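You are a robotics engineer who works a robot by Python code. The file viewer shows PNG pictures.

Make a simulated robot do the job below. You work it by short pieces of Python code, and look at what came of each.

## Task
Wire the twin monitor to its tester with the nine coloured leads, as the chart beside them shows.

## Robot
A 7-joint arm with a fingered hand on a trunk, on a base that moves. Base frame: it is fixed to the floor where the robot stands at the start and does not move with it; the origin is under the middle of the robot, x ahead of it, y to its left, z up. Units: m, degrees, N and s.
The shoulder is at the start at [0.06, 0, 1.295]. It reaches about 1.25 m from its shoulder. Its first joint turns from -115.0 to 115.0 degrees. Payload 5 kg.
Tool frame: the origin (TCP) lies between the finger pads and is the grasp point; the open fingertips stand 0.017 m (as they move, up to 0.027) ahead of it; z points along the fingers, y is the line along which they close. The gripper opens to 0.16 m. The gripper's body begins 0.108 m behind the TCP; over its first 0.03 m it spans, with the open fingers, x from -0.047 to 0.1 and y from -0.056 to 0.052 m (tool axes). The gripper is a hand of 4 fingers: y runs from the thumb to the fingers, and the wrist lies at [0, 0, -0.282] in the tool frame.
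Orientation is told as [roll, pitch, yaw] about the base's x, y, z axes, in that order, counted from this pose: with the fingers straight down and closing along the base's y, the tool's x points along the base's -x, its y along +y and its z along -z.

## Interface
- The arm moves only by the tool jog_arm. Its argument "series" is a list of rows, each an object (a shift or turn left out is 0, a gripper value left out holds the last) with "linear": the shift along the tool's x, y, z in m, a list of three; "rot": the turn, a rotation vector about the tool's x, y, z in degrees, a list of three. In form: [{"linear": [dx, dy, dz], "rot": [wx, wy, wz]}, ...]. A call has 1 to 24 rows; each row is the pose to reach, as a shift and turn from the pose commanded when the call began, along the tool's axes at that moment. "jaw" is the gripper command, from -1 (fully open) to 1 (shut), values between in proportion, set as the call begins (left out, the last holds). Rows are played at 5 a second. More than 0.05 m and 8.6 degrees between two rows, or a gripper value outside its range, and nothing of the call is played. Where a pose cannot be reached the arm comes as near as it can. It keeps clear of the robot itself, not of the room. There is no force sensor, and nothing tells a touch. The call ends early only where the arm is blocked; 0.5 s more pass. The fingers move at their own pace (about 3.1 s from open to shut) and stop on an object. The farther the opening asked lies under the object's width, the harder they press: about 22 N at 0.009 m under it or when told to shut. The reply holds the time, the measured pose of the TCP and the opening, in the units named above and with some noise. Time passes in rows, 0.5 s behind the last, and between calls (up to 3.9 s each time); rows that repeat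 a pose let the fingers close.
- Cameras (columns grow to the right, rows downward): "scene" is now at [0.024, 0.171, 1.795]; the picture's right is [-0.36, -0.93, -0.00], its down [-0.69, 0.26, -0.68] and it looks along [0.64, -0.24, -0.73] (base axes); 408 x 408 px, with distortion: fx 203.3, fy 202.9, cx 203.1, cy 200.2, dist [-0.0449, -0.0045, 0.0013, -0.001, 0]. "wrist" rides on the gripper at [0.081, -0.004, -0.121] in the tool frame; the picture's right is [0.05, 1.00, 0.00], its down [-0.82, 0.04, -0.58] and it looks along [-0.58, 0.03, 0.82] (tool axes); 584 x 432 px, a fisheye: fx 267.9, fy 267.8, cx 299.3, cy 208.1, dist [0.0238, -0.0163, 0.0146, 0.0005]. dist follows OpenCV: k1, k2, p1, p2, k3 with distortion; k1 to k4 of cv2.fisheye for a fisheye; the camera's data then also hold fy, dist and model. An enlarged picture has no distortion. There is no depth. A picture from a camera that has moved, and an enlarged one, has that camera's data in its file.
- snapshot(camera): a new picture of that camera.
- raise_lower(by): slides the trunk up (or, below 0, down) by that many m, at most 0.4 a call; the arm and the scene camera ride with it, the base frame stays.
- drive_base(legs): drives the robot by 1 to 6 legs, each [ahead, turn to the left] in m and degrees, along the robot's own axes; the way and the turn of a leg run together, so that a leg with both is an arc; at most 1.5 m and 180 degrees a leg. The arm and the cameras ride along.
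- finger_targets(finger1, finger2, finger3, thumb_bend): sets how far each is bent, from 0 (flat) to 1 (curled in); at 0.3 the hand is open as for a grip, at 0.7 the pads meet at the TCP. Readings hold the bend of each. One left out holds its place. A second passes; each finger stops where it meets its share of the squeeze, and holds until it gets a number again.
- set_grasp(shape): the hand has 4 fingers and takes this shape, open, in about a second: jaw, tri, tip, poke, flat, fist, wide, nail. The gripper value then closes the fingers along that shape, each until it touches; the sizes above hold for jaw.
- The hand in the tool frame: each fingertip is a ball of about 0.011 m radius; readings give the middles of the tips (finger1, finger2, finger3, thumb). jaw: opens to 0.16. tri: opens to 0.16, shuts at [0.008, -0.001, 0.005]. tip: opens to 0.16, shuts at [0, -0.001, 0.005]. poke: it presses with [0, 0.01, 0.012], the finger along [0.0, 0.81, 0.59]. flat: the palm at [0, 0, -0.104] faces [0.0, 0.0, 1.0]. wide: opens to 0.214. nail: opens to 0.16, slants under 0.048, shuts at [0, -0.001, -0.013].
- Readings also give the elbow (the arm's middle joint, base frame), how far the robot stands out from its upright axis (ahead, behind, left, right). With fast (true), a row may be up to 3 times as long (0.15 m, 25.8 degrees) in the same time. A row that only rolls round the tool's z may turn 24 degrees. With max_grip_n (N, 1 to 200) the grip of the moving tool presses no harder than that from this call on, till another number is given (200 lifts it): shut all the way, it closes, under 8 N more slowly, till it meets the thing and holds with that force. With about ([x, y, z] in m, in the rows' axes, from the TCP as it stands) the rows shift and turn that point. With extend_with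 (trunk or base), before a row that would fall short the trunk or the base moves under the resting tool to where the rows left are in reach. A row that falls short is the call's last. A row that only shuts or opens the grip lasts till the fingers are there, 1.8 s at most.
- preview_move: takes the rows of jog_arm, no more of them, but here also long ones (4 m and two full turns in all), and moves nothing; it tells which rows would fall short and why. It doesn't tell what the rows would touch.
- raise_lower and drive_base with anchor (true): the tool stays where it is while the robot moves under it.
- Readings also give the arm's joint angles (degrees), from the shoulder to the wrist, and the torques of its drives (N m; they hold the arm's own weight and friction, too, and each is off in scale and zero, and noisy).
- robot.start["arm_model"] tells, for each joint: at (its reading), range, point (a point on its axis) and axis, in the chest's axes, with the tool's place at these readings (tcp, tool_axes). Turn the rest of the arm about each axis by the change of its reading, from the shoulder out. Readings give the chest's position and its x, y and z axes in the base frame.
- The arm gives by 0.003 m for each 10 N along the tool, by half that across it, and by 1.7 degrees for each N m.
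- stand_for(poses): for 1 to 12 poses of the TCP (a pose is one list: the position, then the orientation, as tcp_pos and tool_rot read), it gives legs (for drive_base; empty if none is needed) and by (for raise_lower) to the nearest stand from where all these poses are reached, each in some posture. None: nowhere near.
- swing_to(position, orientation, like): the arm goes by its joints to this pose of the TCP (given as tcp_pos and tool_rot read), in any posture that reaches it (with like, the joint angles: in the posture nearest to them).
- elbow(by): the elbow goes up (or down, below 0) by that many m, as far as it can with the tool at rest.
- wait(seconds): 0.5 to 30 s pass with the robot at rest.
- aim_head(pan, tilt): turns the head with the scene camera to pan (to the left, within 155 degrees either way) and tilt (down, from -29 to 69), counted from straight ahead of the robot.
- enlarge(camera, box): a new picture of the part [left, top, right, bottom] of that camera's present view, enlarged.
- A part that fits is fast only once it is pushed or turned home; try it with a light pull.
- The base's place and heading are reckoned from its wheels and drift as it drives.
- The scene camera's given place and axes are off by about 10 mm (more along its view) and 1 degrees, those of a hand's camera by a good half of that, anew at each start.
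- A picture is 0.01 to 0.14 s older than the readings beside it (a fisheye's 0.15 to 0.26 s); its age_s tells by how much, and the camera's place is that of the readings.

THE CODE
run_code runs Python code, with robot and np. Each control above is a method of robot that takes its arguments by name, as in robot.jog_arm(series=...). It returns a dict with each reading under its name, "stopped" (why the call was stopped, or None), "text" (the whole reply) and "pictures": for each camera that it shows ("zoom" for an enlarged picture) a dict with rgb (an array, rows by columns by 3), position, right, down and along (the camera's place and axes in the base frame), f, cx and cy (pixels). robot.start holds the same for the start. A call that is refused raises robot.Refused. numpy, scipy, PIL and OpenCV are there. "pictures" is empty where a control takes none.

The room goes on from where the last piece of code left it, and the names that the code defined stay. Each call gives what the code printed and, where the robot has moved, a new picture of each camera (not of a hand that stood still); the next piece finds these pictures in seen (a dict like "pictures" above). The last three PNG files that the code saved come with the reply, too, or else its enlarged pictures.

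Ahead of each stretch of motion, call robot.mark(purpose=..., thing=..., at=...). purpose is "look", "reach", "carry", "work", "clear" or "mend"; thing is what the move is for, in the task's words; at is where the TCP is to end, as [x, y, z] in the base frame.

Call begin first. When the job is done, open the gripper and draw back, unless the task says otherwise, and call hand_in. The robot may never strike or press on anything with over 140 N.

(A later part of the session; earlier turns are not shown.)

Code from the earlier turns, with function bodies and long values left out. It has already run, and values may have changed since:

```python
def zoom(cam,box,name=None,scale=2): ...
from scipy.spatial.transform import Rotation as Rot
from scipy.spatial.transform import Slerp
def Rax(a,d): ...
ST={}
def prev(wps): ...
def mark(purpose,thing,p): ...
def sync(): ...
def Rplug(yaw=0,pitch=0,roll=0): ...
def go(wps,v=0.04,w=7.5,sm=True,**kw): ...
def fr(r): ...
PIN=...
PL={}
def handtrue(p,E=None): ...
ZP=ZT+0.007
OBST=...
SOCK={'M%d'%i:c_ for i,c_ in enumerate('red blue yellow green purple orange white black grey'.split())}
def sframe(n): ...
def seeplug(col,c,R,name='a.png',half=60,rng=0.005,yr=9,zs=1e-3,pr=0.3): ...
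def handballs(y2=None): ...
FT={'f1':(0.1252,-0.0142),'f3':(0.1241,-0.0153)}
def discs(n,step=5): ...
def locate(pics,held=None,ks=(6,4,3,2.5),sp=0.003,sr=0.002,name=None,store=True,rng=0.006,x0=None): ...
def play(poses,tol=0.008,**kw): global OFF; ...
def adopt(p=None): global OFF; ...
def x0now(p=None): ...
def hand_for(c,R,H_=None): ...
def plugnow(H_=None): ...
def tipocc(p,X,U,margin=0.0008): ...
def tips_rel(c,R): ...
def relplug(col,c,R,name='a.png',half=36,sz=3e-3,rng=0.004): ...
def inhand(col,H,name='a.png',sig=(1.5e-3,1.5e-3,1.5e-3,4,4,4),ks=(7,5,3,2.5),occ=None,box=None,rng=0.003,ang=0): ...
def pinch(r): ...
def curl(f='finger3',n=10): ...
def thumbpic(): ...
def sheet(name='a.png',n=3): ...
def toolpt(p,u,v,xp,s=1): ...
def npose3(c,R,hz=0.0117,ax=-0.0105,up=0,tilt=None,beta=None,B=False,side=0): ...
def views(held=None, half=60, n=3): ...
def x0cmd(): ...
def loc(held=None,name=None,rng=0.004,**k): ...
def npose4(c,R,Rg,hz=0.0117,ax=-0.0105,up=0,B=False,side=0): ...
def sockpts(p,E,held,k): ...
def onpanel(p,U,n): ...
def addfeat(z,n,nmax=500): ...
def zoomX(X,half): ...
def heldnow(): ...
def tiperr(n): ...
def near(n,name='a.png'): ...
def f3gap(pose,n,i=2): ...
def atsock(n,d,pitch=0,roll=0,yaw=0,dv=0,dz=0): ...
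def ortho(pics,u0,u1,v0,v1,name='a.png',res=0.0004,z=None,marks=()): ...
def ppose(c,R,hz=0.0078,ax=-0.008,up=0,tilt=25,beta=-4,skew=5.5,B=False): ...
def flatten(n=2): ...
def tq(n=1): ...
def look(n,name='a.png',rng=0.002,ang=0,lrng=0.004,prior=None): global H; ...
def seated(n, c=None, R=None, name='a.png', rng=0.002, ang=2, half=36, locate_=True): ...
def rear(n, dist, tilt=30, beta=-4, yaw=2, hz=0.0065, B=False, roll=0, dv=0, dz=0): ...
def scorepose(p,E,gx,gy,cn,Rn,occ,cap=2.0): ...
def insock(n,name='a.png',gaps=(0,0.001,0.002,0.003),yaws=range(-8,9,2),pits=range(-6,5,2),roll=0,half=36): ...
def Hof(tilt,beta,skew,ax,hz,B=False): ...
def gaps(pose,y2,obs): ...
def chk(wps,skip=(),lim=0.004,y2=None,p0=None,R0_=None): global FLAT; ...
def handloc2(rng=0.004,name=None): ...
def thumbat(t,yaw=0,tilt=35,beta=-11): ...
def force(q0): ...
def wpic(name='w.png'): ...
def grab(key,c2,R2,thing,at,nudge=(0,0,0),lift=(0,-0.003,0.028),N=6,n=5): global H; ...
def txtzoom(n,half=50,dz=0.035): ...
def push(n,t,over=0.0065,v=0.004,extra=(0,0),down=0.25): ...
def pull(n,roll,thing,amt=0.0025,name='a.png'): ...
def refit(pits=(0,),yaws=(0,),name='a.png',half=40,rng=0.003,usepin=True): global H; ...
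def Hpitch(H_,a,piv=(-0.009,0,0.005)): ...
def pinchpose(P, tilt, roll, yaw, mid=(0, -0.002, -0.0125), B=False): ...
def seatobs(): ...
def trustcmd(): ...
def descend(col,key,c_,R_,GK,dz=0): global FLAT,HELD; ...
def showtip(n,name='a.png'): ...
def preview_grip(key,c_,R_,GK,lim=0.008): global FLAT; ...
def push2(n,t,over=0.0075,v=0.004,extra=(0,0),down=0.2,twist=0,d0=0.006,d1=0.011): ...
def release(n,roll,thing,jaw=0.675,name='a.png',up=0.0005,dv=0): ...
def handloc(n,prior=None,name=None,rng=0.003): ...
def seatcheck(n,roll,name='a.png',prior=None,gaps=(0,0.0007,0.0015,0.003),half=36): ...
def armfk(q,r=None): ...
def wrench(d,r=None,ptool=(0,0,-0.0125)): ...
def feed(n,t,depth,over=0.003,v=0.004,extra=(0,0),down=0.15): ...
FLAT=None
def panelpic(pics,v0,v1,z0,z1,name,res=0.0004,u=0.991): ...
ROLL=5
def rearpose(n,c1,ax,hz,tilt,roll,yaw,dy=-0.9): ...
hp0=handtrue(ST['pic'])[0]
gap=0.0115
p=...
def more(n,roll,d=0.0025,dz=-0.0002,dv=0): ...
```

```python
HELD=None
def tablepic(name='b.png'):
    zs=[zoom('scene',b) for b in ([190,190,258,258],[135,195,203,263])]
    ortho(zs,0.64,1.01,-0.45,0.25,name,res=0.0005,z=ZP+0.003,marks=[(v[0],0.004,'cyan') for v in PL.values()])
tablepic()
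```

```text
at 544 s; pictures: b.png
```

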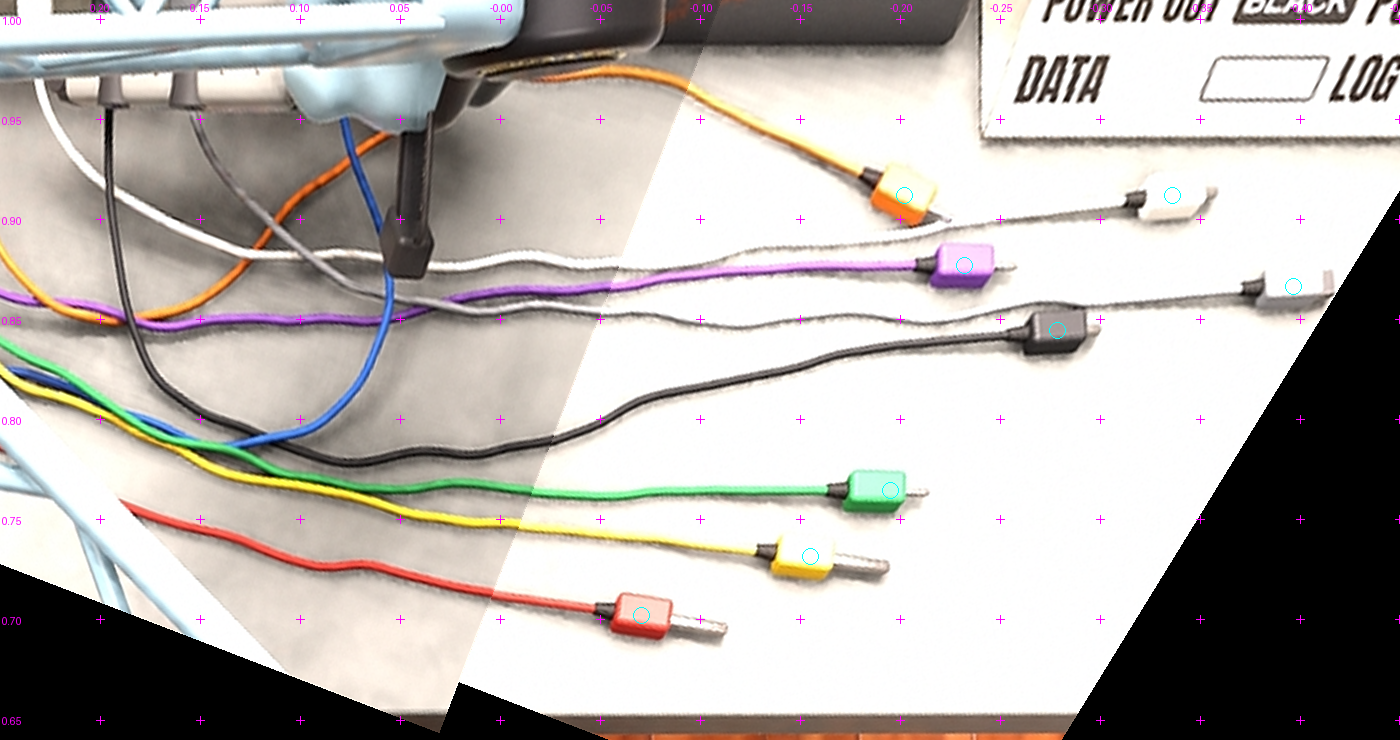

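```python
PL['greenR']=(np.array([0.765,-0.1885,ZP]),Rplug(-90,0,0)); PL['yellowR']=(np.array([0.7325,-0.153,ZP]),Rplug(-97,0,0))
adopt()
c,R=PL['greenR']; GK=dict(hz=0.0078,ax=-0.011,tilt=25,beta=-5,skew=0)
preview_grip('greenR',c,R,GK)
GKh=dict(GK,hz=0.0145,ax=-0.001); preview_grip('greenR',c,R,GKh)
preview_grip('greenR',c+[0.032,0.002,0],Rplug(-83,0,0),GK)
hv=ppose(c,R,up=0.025,**GKh); p0=ST['cp']; Rc=ST['cR']; sl=Slerp([0,1],Rot.from_matrix([Rc,hv[1]]))
W=[(p0+[-0.008,0.0,0.016],Rc,0.01),(p0+[-0.04,-0.01,0.05],sl(0.03).as_matrix()),(np.array([0.84,-0.02,0.965]),sl(0.45).as_matrix()),(hv[0]+[0.005,0.02,0.025],hv[1]),hv,hv,hv]
print(prev(W)[:22]); chk(W,y2=0.0215,lim=0.012)
```

```text
{'hz': 0.0078, 'ax': -0.011, 'tilt': 25, 'beta': -5, 'skew': 0} ['table-th.0 1.3', 'yellowR-th.0 -2.6', 'yellowRpin-th.0 -5.8']
    table {'th': 1.3, 'f1': 2.6, 'f2': 4.1, 'f3': 28.9, 'cam': 59.2}
{'hz': 0.0145, 'ax': -0.001, 'tilt': 25, 'beta': -5, 'skew': 0} ['yellowRpin-th.0 0.9']
    table {'th': 8.0, 'f1': 9.3, 'f2': 10.8, 'f3': 35.6, 'cam': 65.9}
{'hz': 0.0078, 'ax': -0.011, 'tilt': 25, 'beta': -5, 'skew': 0} ['table-th.0 1.3', 'yellowR-th.1 4.7', 'yellowRpin-th.1 7.9']
    table {'th': 1.3, 'f1': 2.6, 'f2': 4.1, 'f3': 28.9, 'cam': 59.2}
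every row is in reach

near: {'monitor-f3.0': (8.3, 0), 'T0-th.0': (5.7, 0), 'T0tail-th.0': (8.6, 0)} of 69
at 544 s; pictures: scene, wrist
```

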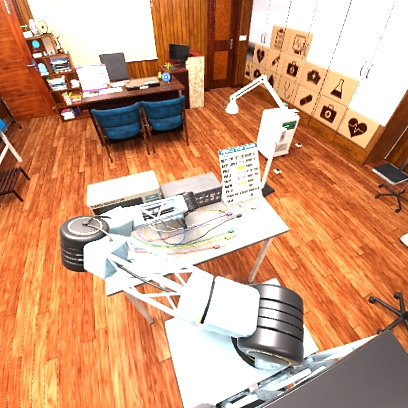

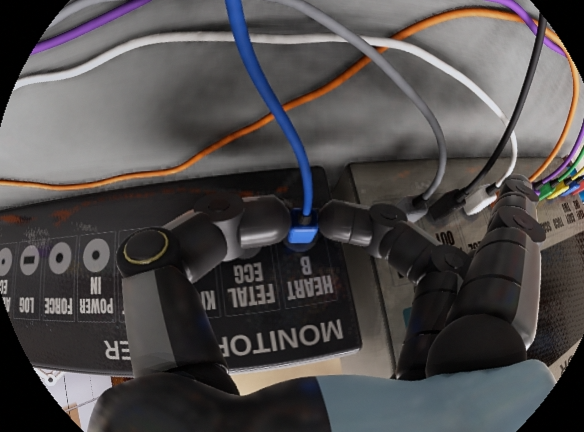

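```python
mark('clear','blue lead',W[1][0])
go(W[:1],sm=False,jaw=0.70)
mark('reach','green lead, tester end',ppose(c,R,**GKh)[0])
go(W[1:],v=0.035); fr(ST['r']); print(ST['r']['joint angles'])
trustcmd(); c,R=seeplug('green',c,R,zs=3e-3,half=70)
cy,Ry=seeplug('yellow',*PL['yellowR'],zs=3e-3,half=60,name='b.png')
```

```text
t 544.6 pos [0.9573 0.0898 0.9189] err mm [ 0.1  1.7 -0.9] deg [-0.04 -0.09 -0.13] stopped None
t 548.4 pos [ 0.7685 -0.1915  0.8965] err mm [1.5 1.2 0.5] deg [ 0.3  -0.19  0.28] stopped None
t 548.4 [0.01, 0.7, 0.01, 0.54] [[30.2, 124.8, -15.2], [-0.2, 22.0, -11.7], [-30.6, 125.4, -15.4], [0.2, -25.4, -14.2]] 0.0236
[-36.2, 67.3, -53.0, 126.4, -81.1, -22.6, 88.3]
green c [ 0.7646 -0.1904  0.8683] ypr [-91.38  -0.06   0.03] dx [-0.29 -0.12  0.46  0.03 -0.06 -1.38] sd [0.4  0.07 0.33 0.28 0.28 0.27] med 0.21 inl 0.91 n 167
yellow c [ 0.7319 -0.154   0.8688] ypr [-97.4   -0.03   0.02] dx [-1.18 -0.02  0.99  0.02 -0.03 -0.4 ] sd [0.17 0.02 0.19 0.25 0.28 0.11] med 0.09 inl 0.95 n 293
at 548 s; pictures: scene, wrist, a.png, b.png
```

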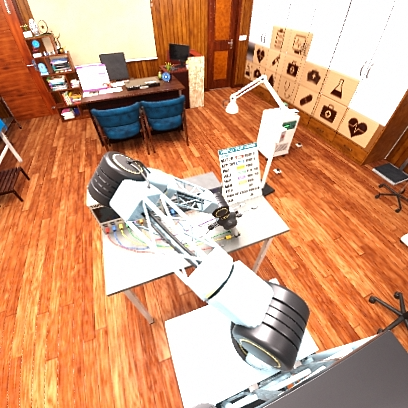

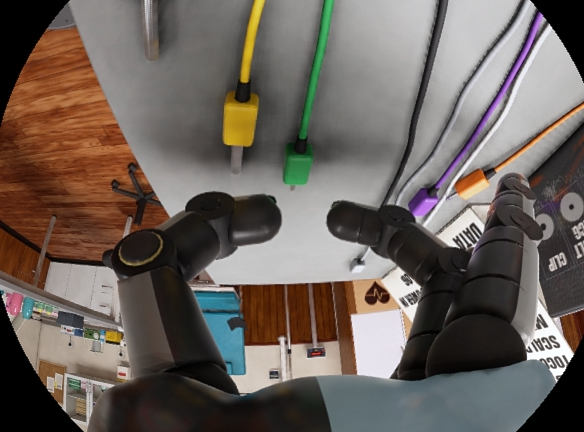

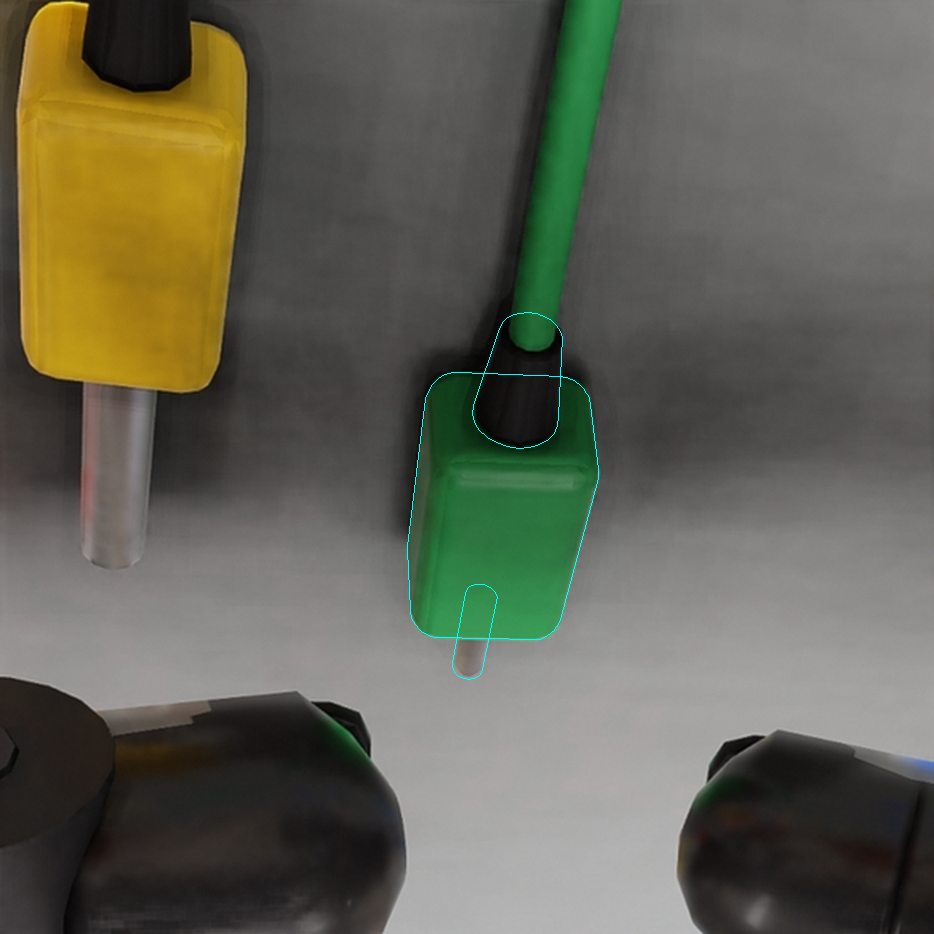

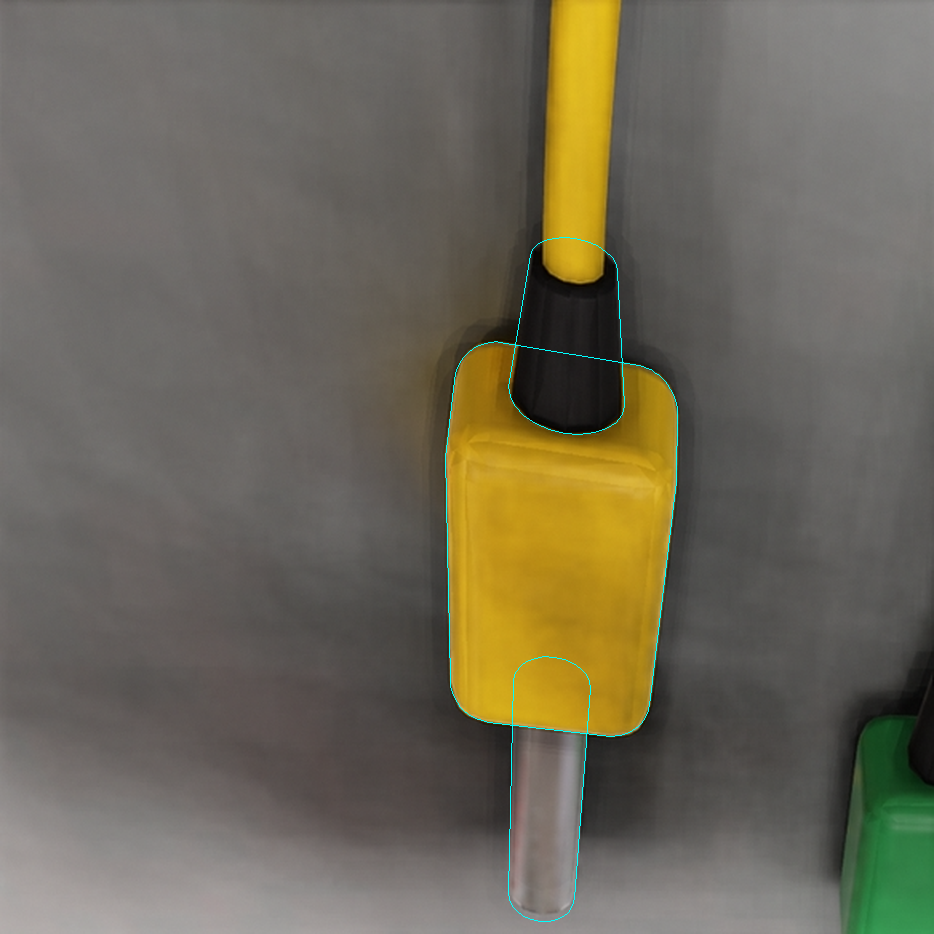

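```python
PL['yellowR']=(np.array([cy[0],cy[1],ZP]),Ry); PL['greenR']=(c,R)
adopt(); GKh=dict(GK,hz=0.0148,ax=-0.004); g=ppose(c,R,**GKh); Ly=R[:,1]
c_n=c+Ly*0.033+[0,0.002,0]; R_n=Rax('z',6)@R; g2=ppose(c_n,R_n,**dict(GKh,ax=-0.009,hz=0.0135))
W=[(g[0]+Ly*0.002+[0,0,0.008],g[1],0.015),(g[0]+Ly*0.003,g[1],0.01),(g[0]+Ly*0.018,g[1],0.008),(g[0]+Ly*0.039+[0,0.001,-0.003],Rax('z',3)@g[1],0.008),(g[0]+Ly*0.039+[0,0.001,-0.003],Rax('z',3)@g[1]),g2,g2,g2]
chk(W,y2=0.0225,lim=0.004,skip=('greenR','greenRpin','greenRrel'))
mark('work','green lead, slide the plug clear of the yellow one',g2[0])
go(W,sm=False); fr(ST['r'])
trustcmd(); c,R=seeplug('green',c_n,R_n,zs=3e-3,half=60,rng=0.006,yr=12)
```

```text
near: {'yellowRpin-th.0': (3.1, 2)} of 13
t 551.2 pos [ 0.799  -0.1847  0.8685] err mm [-0.4  0.6 -2.1] deg [-0.27 -0.04 -0.21] stopped None
t 551.2 [0.01, 0.7, 0.01, 0.54] [[30.2, 124.8, -15.2], [-0.2, 22.0, -11.7], [-30.6, 125.4, -15.4], [0.2, -25.4, -14.2]] 0.0236
green c [ 0.7993 -0.1856  0.8695] ypr [-78.13  -0.14   0.01] dx [-3.03  0.07  1.72 -0.01 -0.08  1.25] sd [0.34 0.03 0.19 0.26 0.26 0.19] med 0.29 inl 0.87 n 197
at 551 s; pictures: scene, wrist, a.png
```

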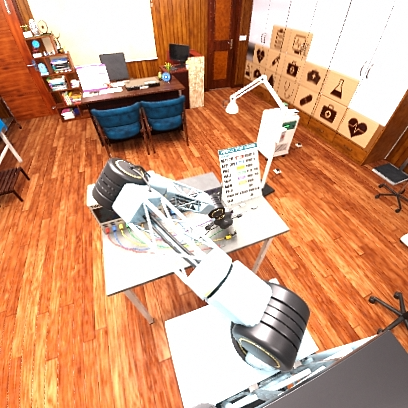

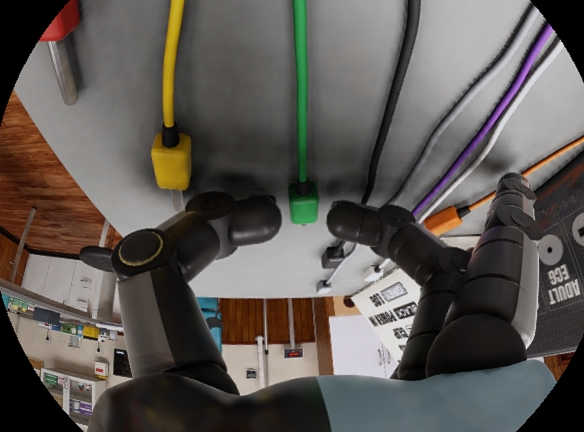

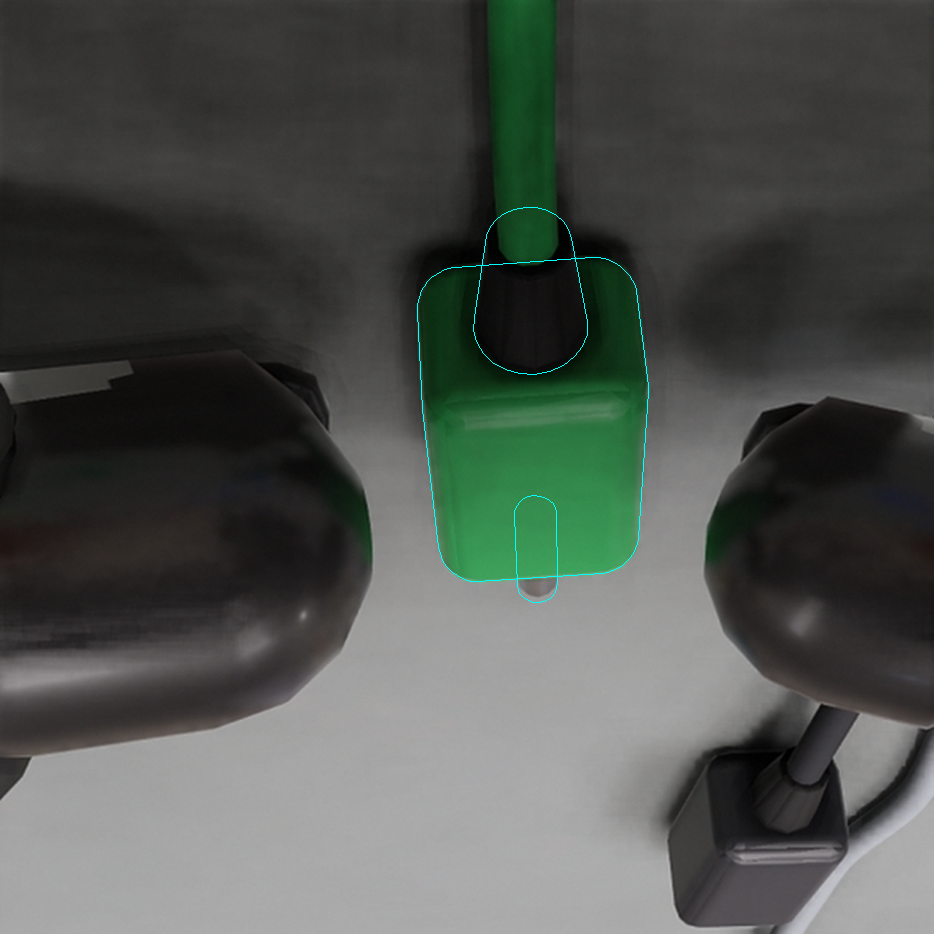

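```python
GK=dict(hz=0.0078,ax=-0.0112,tilt=25.5,beta=-5.5,skew=2); preview_grip('greenR',c,R,GK)
adopt(); HELD='green'; g=ppose(c,R,**GK); mark('reach','green lead, tester end',g[0])
go([(g[0]+[0,0,0.003],g[1],0.008),g,g,g],w=5,sm=False)
sync(); c2,R2=relplug('green',c,R,half=36); q=tips_rel(c2,R2); fr(ST['r'])
```

```text
{'hz': 0.0078, 'ax': -0.0112, 'tilt': 25.5, 'beta': -5.5, 'skew': 2} ['table-th.0 2.8']
    table {'th': 2.8, 'f1': 4.9, 'f2': 6.0, 'f3': 31.8, 'cam': 59.3}
t 552.6 pos [ 0.8011 -0.1804  0.8667] err mm [ 0.8 -1.1  0.5] deg [0.01 0.24 0.14] stopped None
green c [ 0.8024 -0.1864  0.8675] ypr [-78.02   0.38  -0.07] dx [ 2.36  0.32 -1.14 -0.08  0.52  0.11] sd [0.23 0.05 0.13 0.26 0.21 0.12] med 0.31 inl 0.95 n 305
tips in plug: f2 [-12.4  23.2   8.8] th [-10.1 -24.2   6.9] mid [-11.3  -0.5   7.9] f1 [-49.1 123.9   7.2]
t 552.6 [0.01, 0.7, 0.01, 0.54] [[30.2, 124.8, -15.2], [-0.2, 22.0, -11.7], [-30.6, 125.4, -15.4], [0.2, -25.4, -14.2]] 0.0236
at 553 s; pictures: scene, wrist, a.png
```

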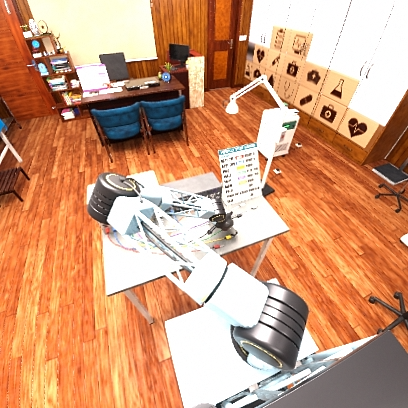

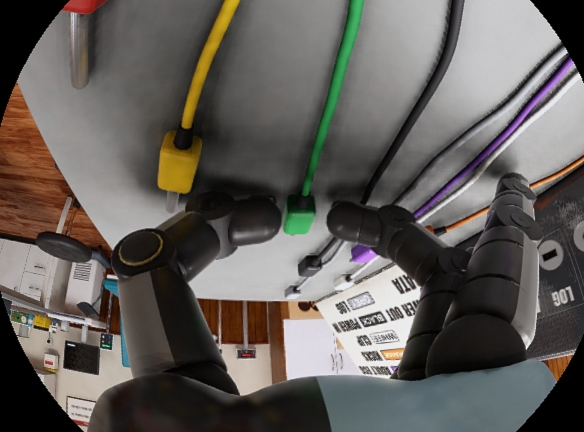

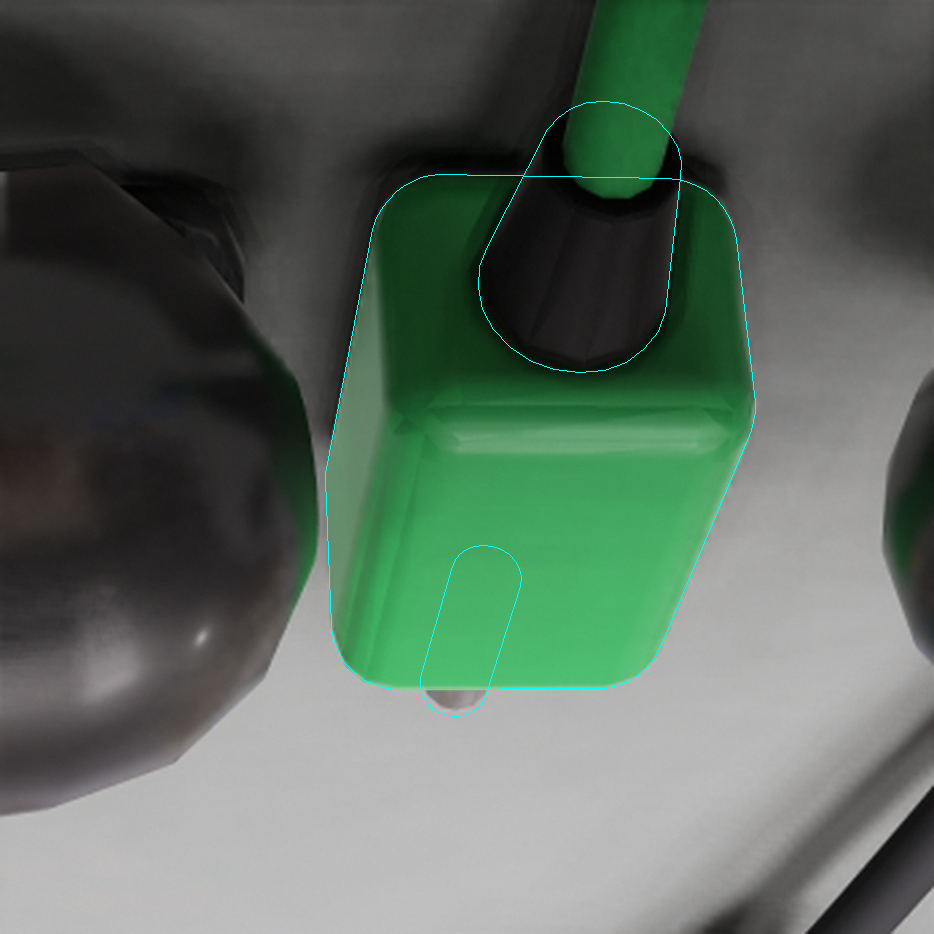

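```python
grab('greenR',c2,R2,'green lead, tester end',sframe('T1')[0]-[0.03,0,0],nudge=(0.0,-0.0005,-0.0005),lift=(-0.002,0.003,0.028))
```

```text
t 554.6 pos [ 0.8008 -0.1794  0.8671] err mm [ 0.9 -0.   1.5] deg [ 0.39 -0.44  0.17] stopped None
t 554.6 [0.09, 0.72, 0.2, 0.57] [[30.0, 115.1, -5.9], [0.6, 15.3, -12.0], [-29.6, 102.9, 0.8], [-0.3, -18.5, -14.0]] 0.0109
t 555.7 pos [ 0.7981 -0.1781  0.8928] err mm [ 0.2 -1.7 -0.9] deg [0.09 0.15 0.07] stopped None
t 555.7 [0.15, 0.73, 0.22, 0.57] [[30.2, 107.8, -1.7], [0.6, 15.3, -12.0], [-30.2, 99.3, 3.3], [-0.3, -18.5, -14.0]] 0.0109
green c [ 0.8    -0.1837  0.8932] ypr [-77.68   0.07  -1.04] dx [ 0.22  0.16 -0.01 -1.08 -0.36  0.4 ] sd [0.61 0.13 0.34 0.49 0.46 0.23] med 0.27 inl 0.95 n 133
tips in plug [[-12.2, 15.7, 9.0], [-9.9, -18.1, 7.7]] H [-6.25 -2.01 -0.64] tilt 25.4 change mm [-0.29  0.22 -0.96] deg [-1.08 -0.36  0.4 ]
at 556 s; pictures: scene, wrist, a.png
```

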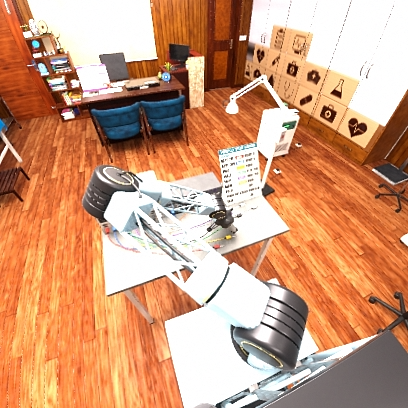

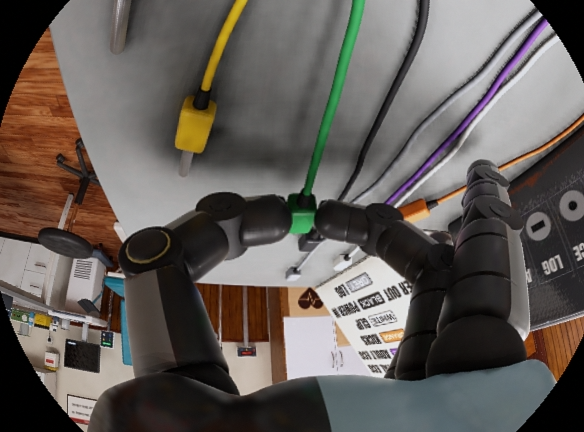

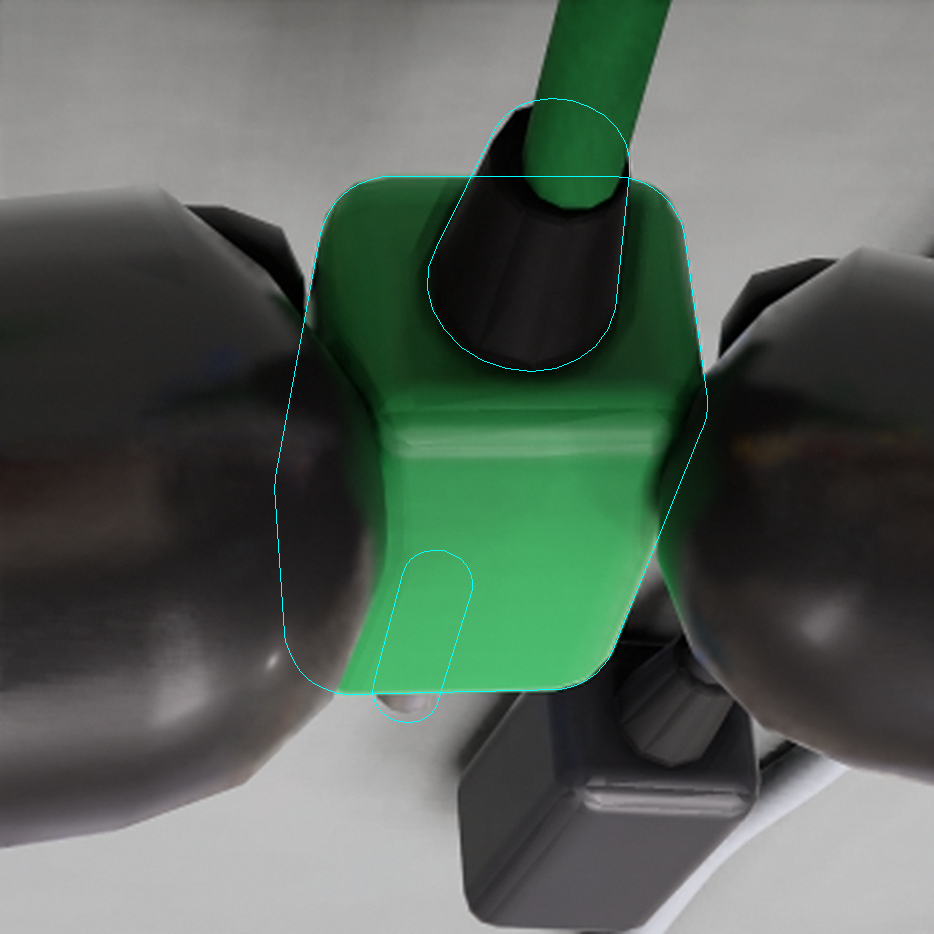

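```python
def rolltable(n,rolls,keys,y2=0.0148):
    global FLAT
    FLAT=True; so=seatobs(); obs={k:so[k] for k in keys if k in so}; obs['table']=OBST['table']
    for roll in rolls:
        hp=hand_for(*atsock(n,-PIN[SOCK[n]][0],roll=roll)); f3=hp[0]+hp[1]@np.array([-0.03,*FT['f3']]); f1=hp[0]+hp[1]@np.array([0.03,*FT['f1']])
        print(roll,gaps(hp,y2,obs),'f3',f3.round(4),'gap %.1f'%((sframe(n)[0][0]-f3[0]-0.011)*1000),'f1',f1.round(3))
    FLAT=None
rolltable('T1',(0,4,8,12,16),('T0','T0tail','M8','M7'))
```

```text
0 T0 f2.0  -1.5 | T0tail f2.0   3.5 | M8 f3.0  20.2 | M7 f3.0  21.7 | table th.0  48.6 f3 [0.9832 0.175  0.9489] gap -3.0 f1 [0.929 0.175 0.922]
4 T0 f2.0   0.4 | T0tail f2.0   5.6 | M8 f1.0  26.5 | M7 f1.0  28.7 | table th.0  47.4 f3 [0.9832 0.1721 0.9575] gap -3.0 f1 [0.929 0.174 0.931]
8 T0 f2.0   2.3 | T0tail f2.0   7.7 | M8 f1.0  29.9 | M7 f1.0  32.9 | table th.0  46.2 f3 [0.9832 0.1687 0.9658] gap -3.0 f1 [0.929 0.172 0.939]
12 T0 f2.0   4.1 | T0tail f2.0   9.8 | M8 f1.0  34.5 | M7 f1.0  38.2 | table th.0  44.9 f3 [0.9832 0.1647 0.9739] gap -3.0 f1 [0.93  0.17  0.948]
16 T0 f2.0   5.8 | T0tail f2.0  11.7 | M8 f1.0  39.9 | M7 f1.0  44.5 | table th.1  42.1 f3 [0.9832 0.1602 0.9816] gap -3.0 f1 [0.93  0.167 0.956]
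at 556 s; pictures: none, as the robot has not moved
```

```python
def carryT(n,ROLL,d=0.015,zc=0.975,show=True):
    tgt=hand_for(*atsock(n,d,roll=ROLL)); p0=ST['cp']; sl=Slerp([0,1],Rot.from_matrix([ST['cR'],tgt[1]])); vs=tgt[0][1]
    W=[(p0+[-0.003,0.1*(vs-p0[1]),0.04],sl(0.08).as_matrix()),(np.array([max(p0[0],0.76)*0.7+0.3*0.85,p0[1]+0.55*(vs-p0[1]),zc]),sl(0.5).as_matrix()),(np.array([0.872,vs-0.05*(vs-p0[1]),0.95]),sl(0.95).as_matrix()),(tgt[0]+[-0.015,0,0.005],tgt[1]),tgt,tgt,tgt]
    print(tgt[0]); print(prev(W)[:22]); chk(W,y2=0.0159,lim=0.012); return W
adopt(); ROLL=9; W=carryT('T1',ROLL)
go(W,v=0.03,jaw=1,max_grip_n=200); fr(ST['r']); flatten(); print(ST['r']['joint angles'])
look('T1',name=None,rng=0,lrng=0.005); refit(pits=(-9,-6,-3,0,3),yaws=(-2,0,2),half=40); t=tiperr('T1')
```

```text
[0.9427 0.0535 0.9099]
every row is in reach

near: {'T0tail-f2.0': (8.5, 61)} of 64
t 559.8 pos [0.9422 0.0516 0.9136] err mm [-0.5 -1.8  3.7] deg [-0.03  0.12 -0.09] stopped None
t 559.8 [0.27, 0.73, 0.27, 0.58] [[29.5, 95.2, 4.0], [-0.5, 14.2, -11.8], [-30.3, 93.5, 5.3], [-0.4, -17.9, -14.2]] 0.009
t 561.7 [0.0, 0.73, 0.01, 0.58] [[30.4, 125.3, -15.1], [-0.5, 14.2, -11.8], [-29.7, 125.0, -15.5], [-0.4, -17.9, -14.2]] 0.1313
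[-45.0, 75.4, -61.1, 116.5, -59.0, -67.3, 5.8]
locate dpos [-1.85  0.82 -1.04] drot [-0.05 -0.    0.21] med 0.24 inl 0.94 n 1828 ['T0', 'T1', 'T2', 'T5', 'T6', 'T7', 'T8', 'txt']
true-cmd [-2.46 -0.5   2.71]
green c [0.9455 0.0512 0.9154] ypr [ 1.47 -1.11  9.7 ] dx [-0.23  0.57  0.01  0.8  -1.01  1.34] sd [0.61 0.14 0.34 0.45 0.48 0.3 ] med 0.20 inl 0.97 n 119
tips in plug [[-10.4, 14.4, 9.1], [-10.0, -17.8, 8.4]] H [-6.06 -1.42 -0.68] tilt 24.5 change mm [-0.23  0.57  0.01] deg [ 0.8  -1.01  1.34]
finger gap 28.7
tip rel. hole mm [-17.7    0.71   3.35] ypr [ 1.28 -1.11  9.7 ]
green c [0.9456 0.0511 0.9153] ypr [ 1.51 -0.97  9.79] dx [ 0.1  -0.54 -0.12  0.15 -2.85 -1.98] sd [0.7  0.11 0.36 0.52 0.53 0.35] med 0.25 inl 0.92 n 124
tilt 24.6
tips in plug: f2 [-10.5  14.5   9.2] th [-10.1 -17.7   8.5] mid [-10.3  -1.6   8.9] f1 [-44.9 124.6   9. ]
tip rel. hole mm [-17.58   0.72   3.15] ypr [ 1.32 -0.97  9.79]
at 562 s; pictures: scene, wrist, a.png
```

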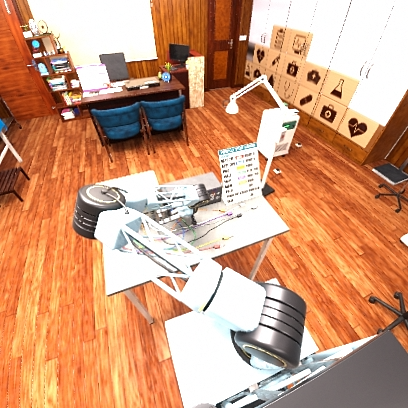

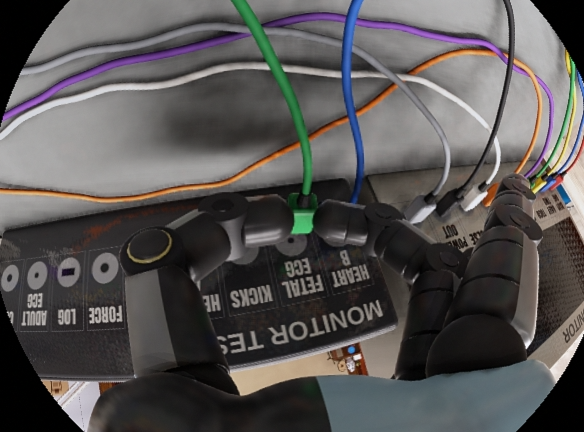

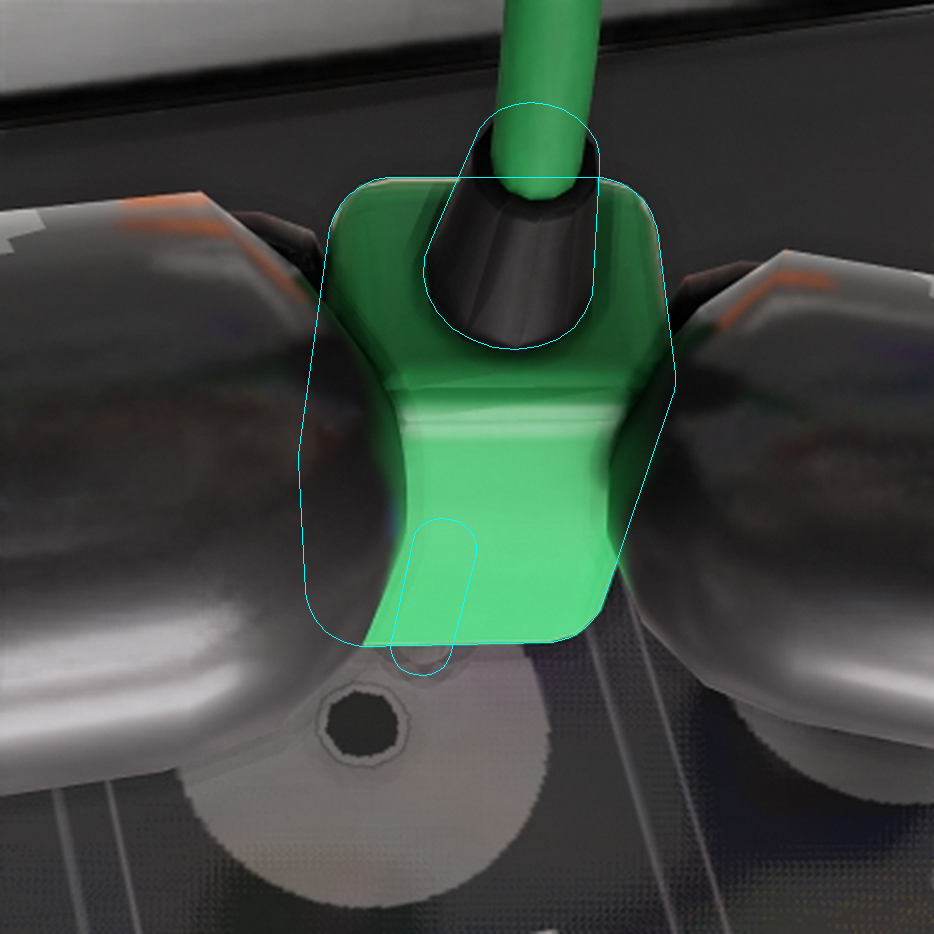

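```python
def tomouth(n,ROLL,d=0.002,yaw=0,pitch=0):
    adopt(); tgt=hand_for(*atsock(n,d,roll=ROLL,yaw=yaw,pitch=pitch))
    go([(tgt[0],tgt[1],0.009),tgt,tgt],sm=False); fr(ST['r'])
    look(n,name=None,rng=0); refit(pits=(0,),half=36,rng=0.001,usepin=SOCK[n]!='grey'); t=tiperr(n); showtip(n); return t
t=tomouth('T1',ROLL,yaw=0.5)
```

```text
t 562.6 pos [0.9556 0.0536 0.9082] err mm [-0.2  0.9 -1.8] deg [ 0.11  0.06 -0.26] stopped None
t 562.6 [0.01, 0.73, 0.01, 0.58] [[30.4, 125.3, -15.1], [-0.5, 14.2, -11.8], [-29.7, 125.0, -15.5], [-0.4, -17.9, -14.2]] 0.1312
locate dpos [-1.08  0.54 -0.07] drot [0.04 0.01 0.21] med 0.25 inl 0.96 n 1825 ['T1', 'T2', 'T5', 'T6', 'T7', 'T8', 'txt']
true-cmd [ 0.61  0.71 -0.77]
green c [0.9618 0.0516 0.9118] ypr [ 0.61 -0.21  9.02] dx [ 0.01  0.06  0.03 -0.12 -0.29  0.01] sd [0.57 0.11 0.33 0.46 0.46 0.29] med 0.20 inl 0.99 n 119
tips in plug [[-10.5, 14.4, 9.3], [-10.1, -17.8, 8.5]] H [-6.13 -1.42 -0.53] tilt 24.3 change mm [0.01 0.06 0.03] deg [-0.12 -0.29  0.01]
finger gap 9.7
tip rel. hole mm [-1.38  0.71 -0.65] ypr [ 0.42 -0.21  9.02]
green c [0.9619 0.0516 0.9118] ypr [ 0.59 -0.12  8.93] dx [ 0.04 -0.03 -0.05 -0.09  0.09 -0.03] sd [0.58 0.12 0.34 0.47 0.47 0.3 ] med 0.22 inl 0.95 n 138
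tilt 24.4
tips in plug: f2 [-10.5  14.4   9.3] th [-10.2 -17.8   8.5] mid [-10.3  -1.7   8.9] f1 [-45.  124.5   9.7]
tip rel. hole mm [-1.34  0.69 -0.74] ypr [ 0.4  -0.12  8.93]
at 563 s; pictures: scene, wrist, a.png
```

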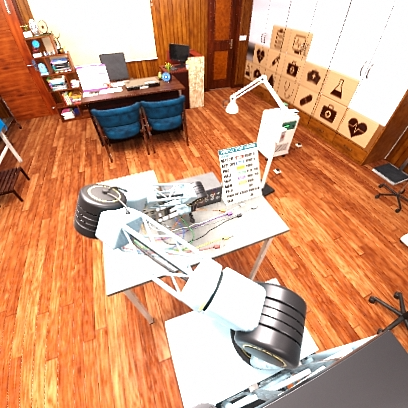

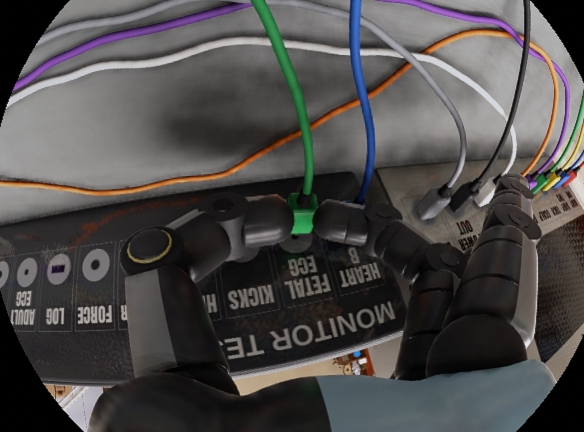

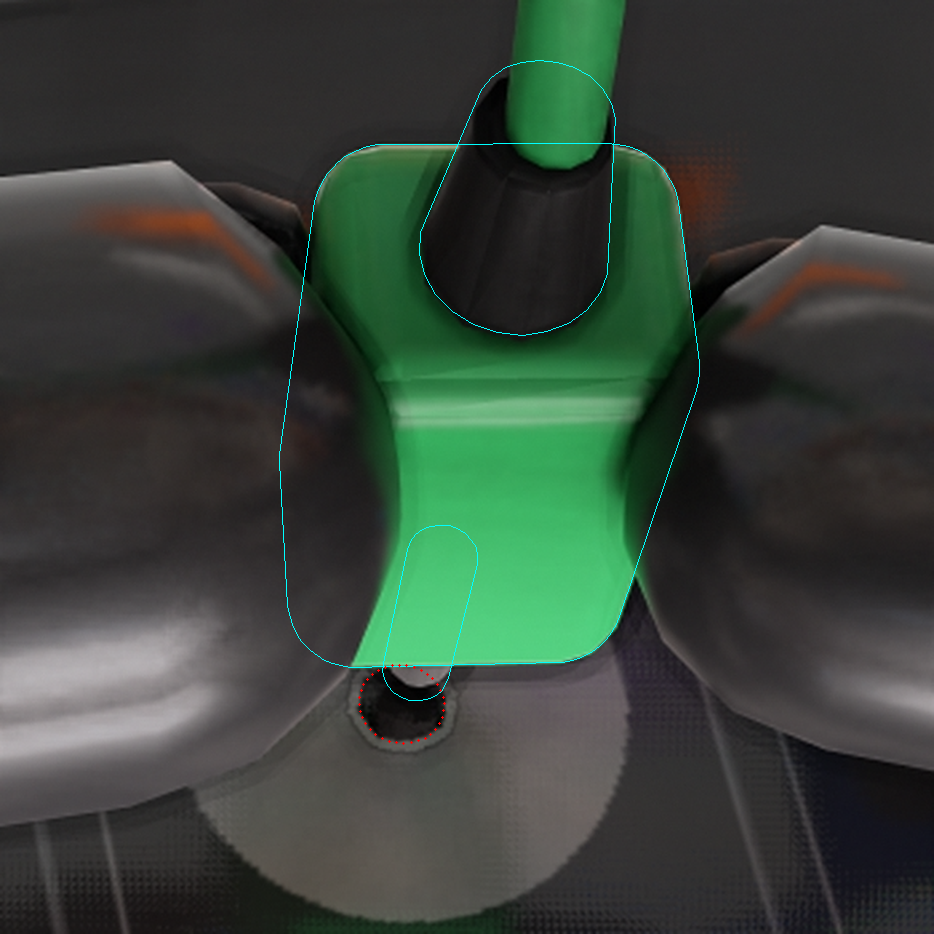

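```python
mark('work','green lead, push into the tester',hand_for(*atsock('T1',-0.014,roll=ROLL))[0])
push2('T1',t,over=0.0065,twist=3.0); wrench(tq()-ST['q0']); fr(ST['r'])
c1,R1=seatcheck('T1',ROLL,prior=ST['h0'],gaps=(0,0.0007,0.0015,0.003,0.005,0.007)); print(f3gap(handtrue(ST['pic']),'T1'))
```

```text
t 565.0 pos [0.9725 0.0511 0.9085] err mm [-4.9 -1.3 -0.7] deg [-0.04 -0.16 -0.42] stopped None
dtorque [-1.   -4.14 -2.25 -7.12  2.91  0.3   0.  ] F ~ 10.8 / -1.2 N
F by hand (u,v,z) [13.9  2.2 -0.6] resid [ 0.07 -0.06  0.05 -0.04 -0.11 -0.   -0.  ]
t 565.0 [0.0, 0.73, 0.0, 0.58] [[29.6, 125.8, -16.5], [-0.2, 15.0, -11.7], [-30.8, 129.7, -20.0], [-0.4, -17.9, -14.2]] 0.1321
locate dpos [-1.49  1.24  0.2 ] drot [ 0.03 -0.05  0.27] med 0.31 inl 0.93 n 1313 ['T1', 'T4', 'T5', 'T6', 'txt']
true-cmd [-4.55 -0.6   0.72]
hand vs prior [ 1.34 -1.29 -0.1 ]
green c [0.9772 0.0503 0.9126] ypr [ 2.49 -0.75  9.39] dx [ 0.7   0.03  0.31  0.39 -1.84 -0.41] sd [0.44 0.14 0.13 0.48 0.39 0.25] med 0.17 inl 0.98 n 129
T1 front face gap -0.01 lat -0.28 0.21 ypr [ 2.3 -0.7  9.4]
tips in plug: f2 [-9.8 14.9  9. ] th [ -8.7 -18.    8.7] mid [-9.3 -1.6  8.8] f1 [-45.7 124.    9.9]
1.1
at 565 s; pictures: scene, wrist, a.png
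```

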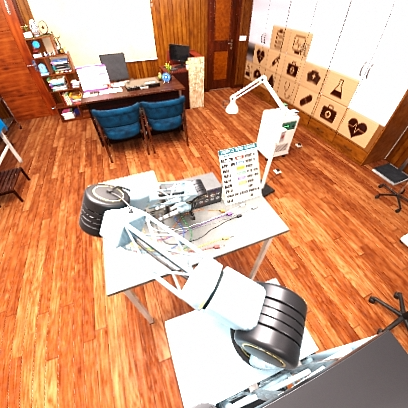

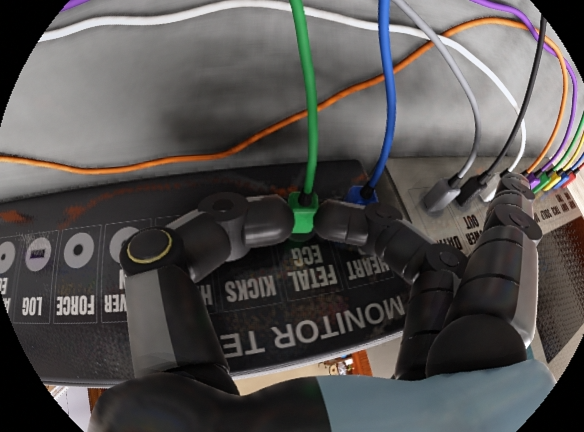

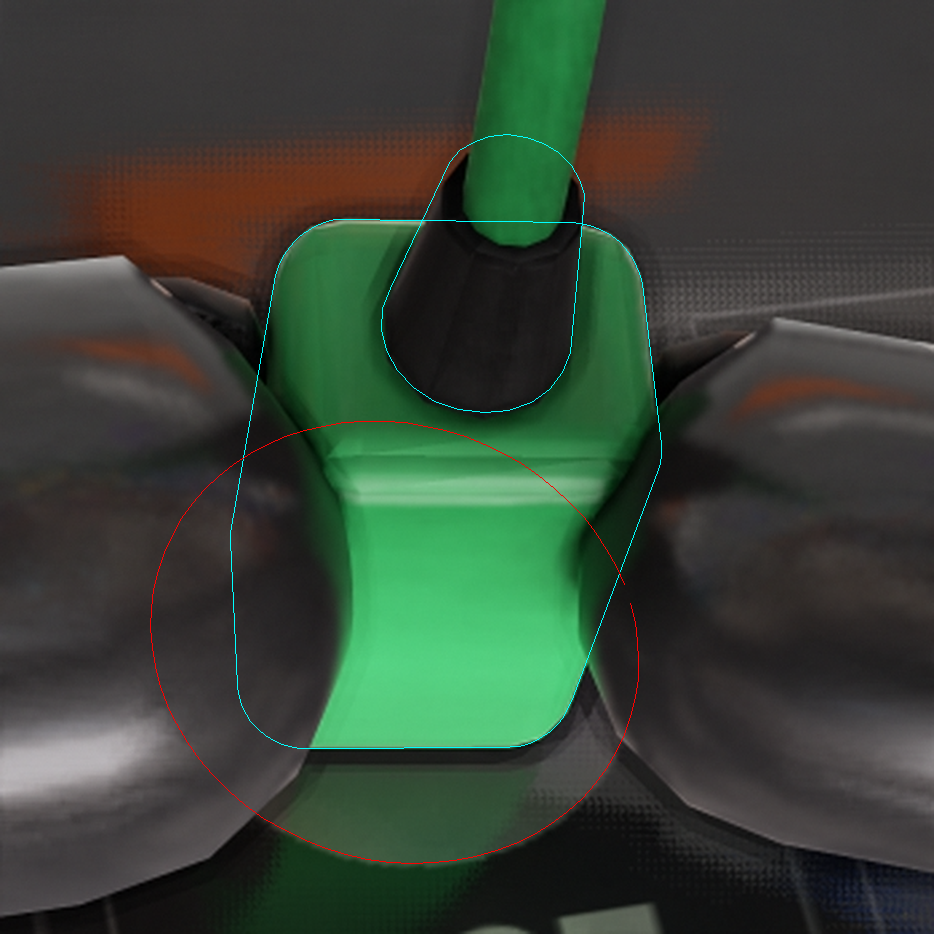

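```python
c1,R1=pull('T1',ROLL,'green lead',amt=0.003); wrench(tq()-ST['q0'])
c1,R1=release('T1',ROLL,'green lead',jaw=0.79,up=0.0015,dv=-0.001)
```

```text
t 565.7 pos [0.9716 0.0514 0.908 ] err mm [ 1.7 -0.7 -1.5] deg [-0.09 -0.26 -0.36] stopped None
dtorque [-0.33  1.9   3.5   0.91 -0.72 -0.82  0.02] F ~ -1.4 / 3.2 N
locate dpos [-1.18  1.58  0.65] drot [ 0.1  -0.03  0.06] med 0.28 inl 0.93 n 1336 ['T1', 'T4', 'T5', 'T6', 'txt']
true-cmd [ 2.48 -0.07  0.39]
hand vs prior [-0.52  0.23  0.03]
green c [0.9772 0.0505 0.9125] ypr [ 2.03 -1.09  9.37] dx [ 1.5   0.    0.32  0.37 -2.25 -0.8 ] sd [0.48 0.13 0.13 0.49 0.42 0.23] med 0.19 inl 0.98 n 128
T1 front face gap -0.01 lat -0.22 0.14 ypr [ 1.8 -1.1  9.4]
tips in plug: f2 [-10.4  15.    9.2] th [ -9.1 -18.    8.9] mid [-9.7 -1.5  9.1] f1 [-46.7 123.9  10.4]
F by hand (u,v,z) [-2.2  1.4 -3.8] resid [ 0.76 -0.43  0.64 -0.03  0.15 -0.51  0.02]
t 566.8 pos [0.9717 0.0525 0.9101] err mm [ 0.3  1.4 -0.9] deg [ 0.02 -0.2  -0.18] stopped None
t 566.8 [0.0, 0.72, 0.0, 0.55] [[29.6, 125.8, -16.5], [-0.2, 17.1, -11.8], [-30.5, 127.9, -19.1], [0.0, -22.0, -15.0]] 0.0167
locate dpos [-1.82  0.9  -0.64] drot [ 0.04 -0.01  0.16] med 0.31 inl 0.94 n 1334 ['T1', 'T4', 'T5', 'T6', 'txt']
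true-cmd [ 0.38  1.51 -0.43]
hand vs prior [-0.61  0.59  0.68]
green c [0.9772 0.0509 0.9123] ypr [ 1.03 -1.63  8.38] dx [ 0.71  0.13  0.28 -0.62 -1.64  0.1 ] sd [0.32 0.09 0.1  0.44 0.33 0.19] med 0.30 inl 0.97 n 203
T1 front face gap -0.01 lat -0.02 0.09 ypr [ 0.8 -1.6  8.4]
tips in plug: f2 [-11.3  17.   10.8] th [ -9.5 -22.2   9.7] mid [-10.4  -2.6  10.2] f1 [-49.7 123.   14.3]
at 567 s; pictures: scene, wrist, a.png
```

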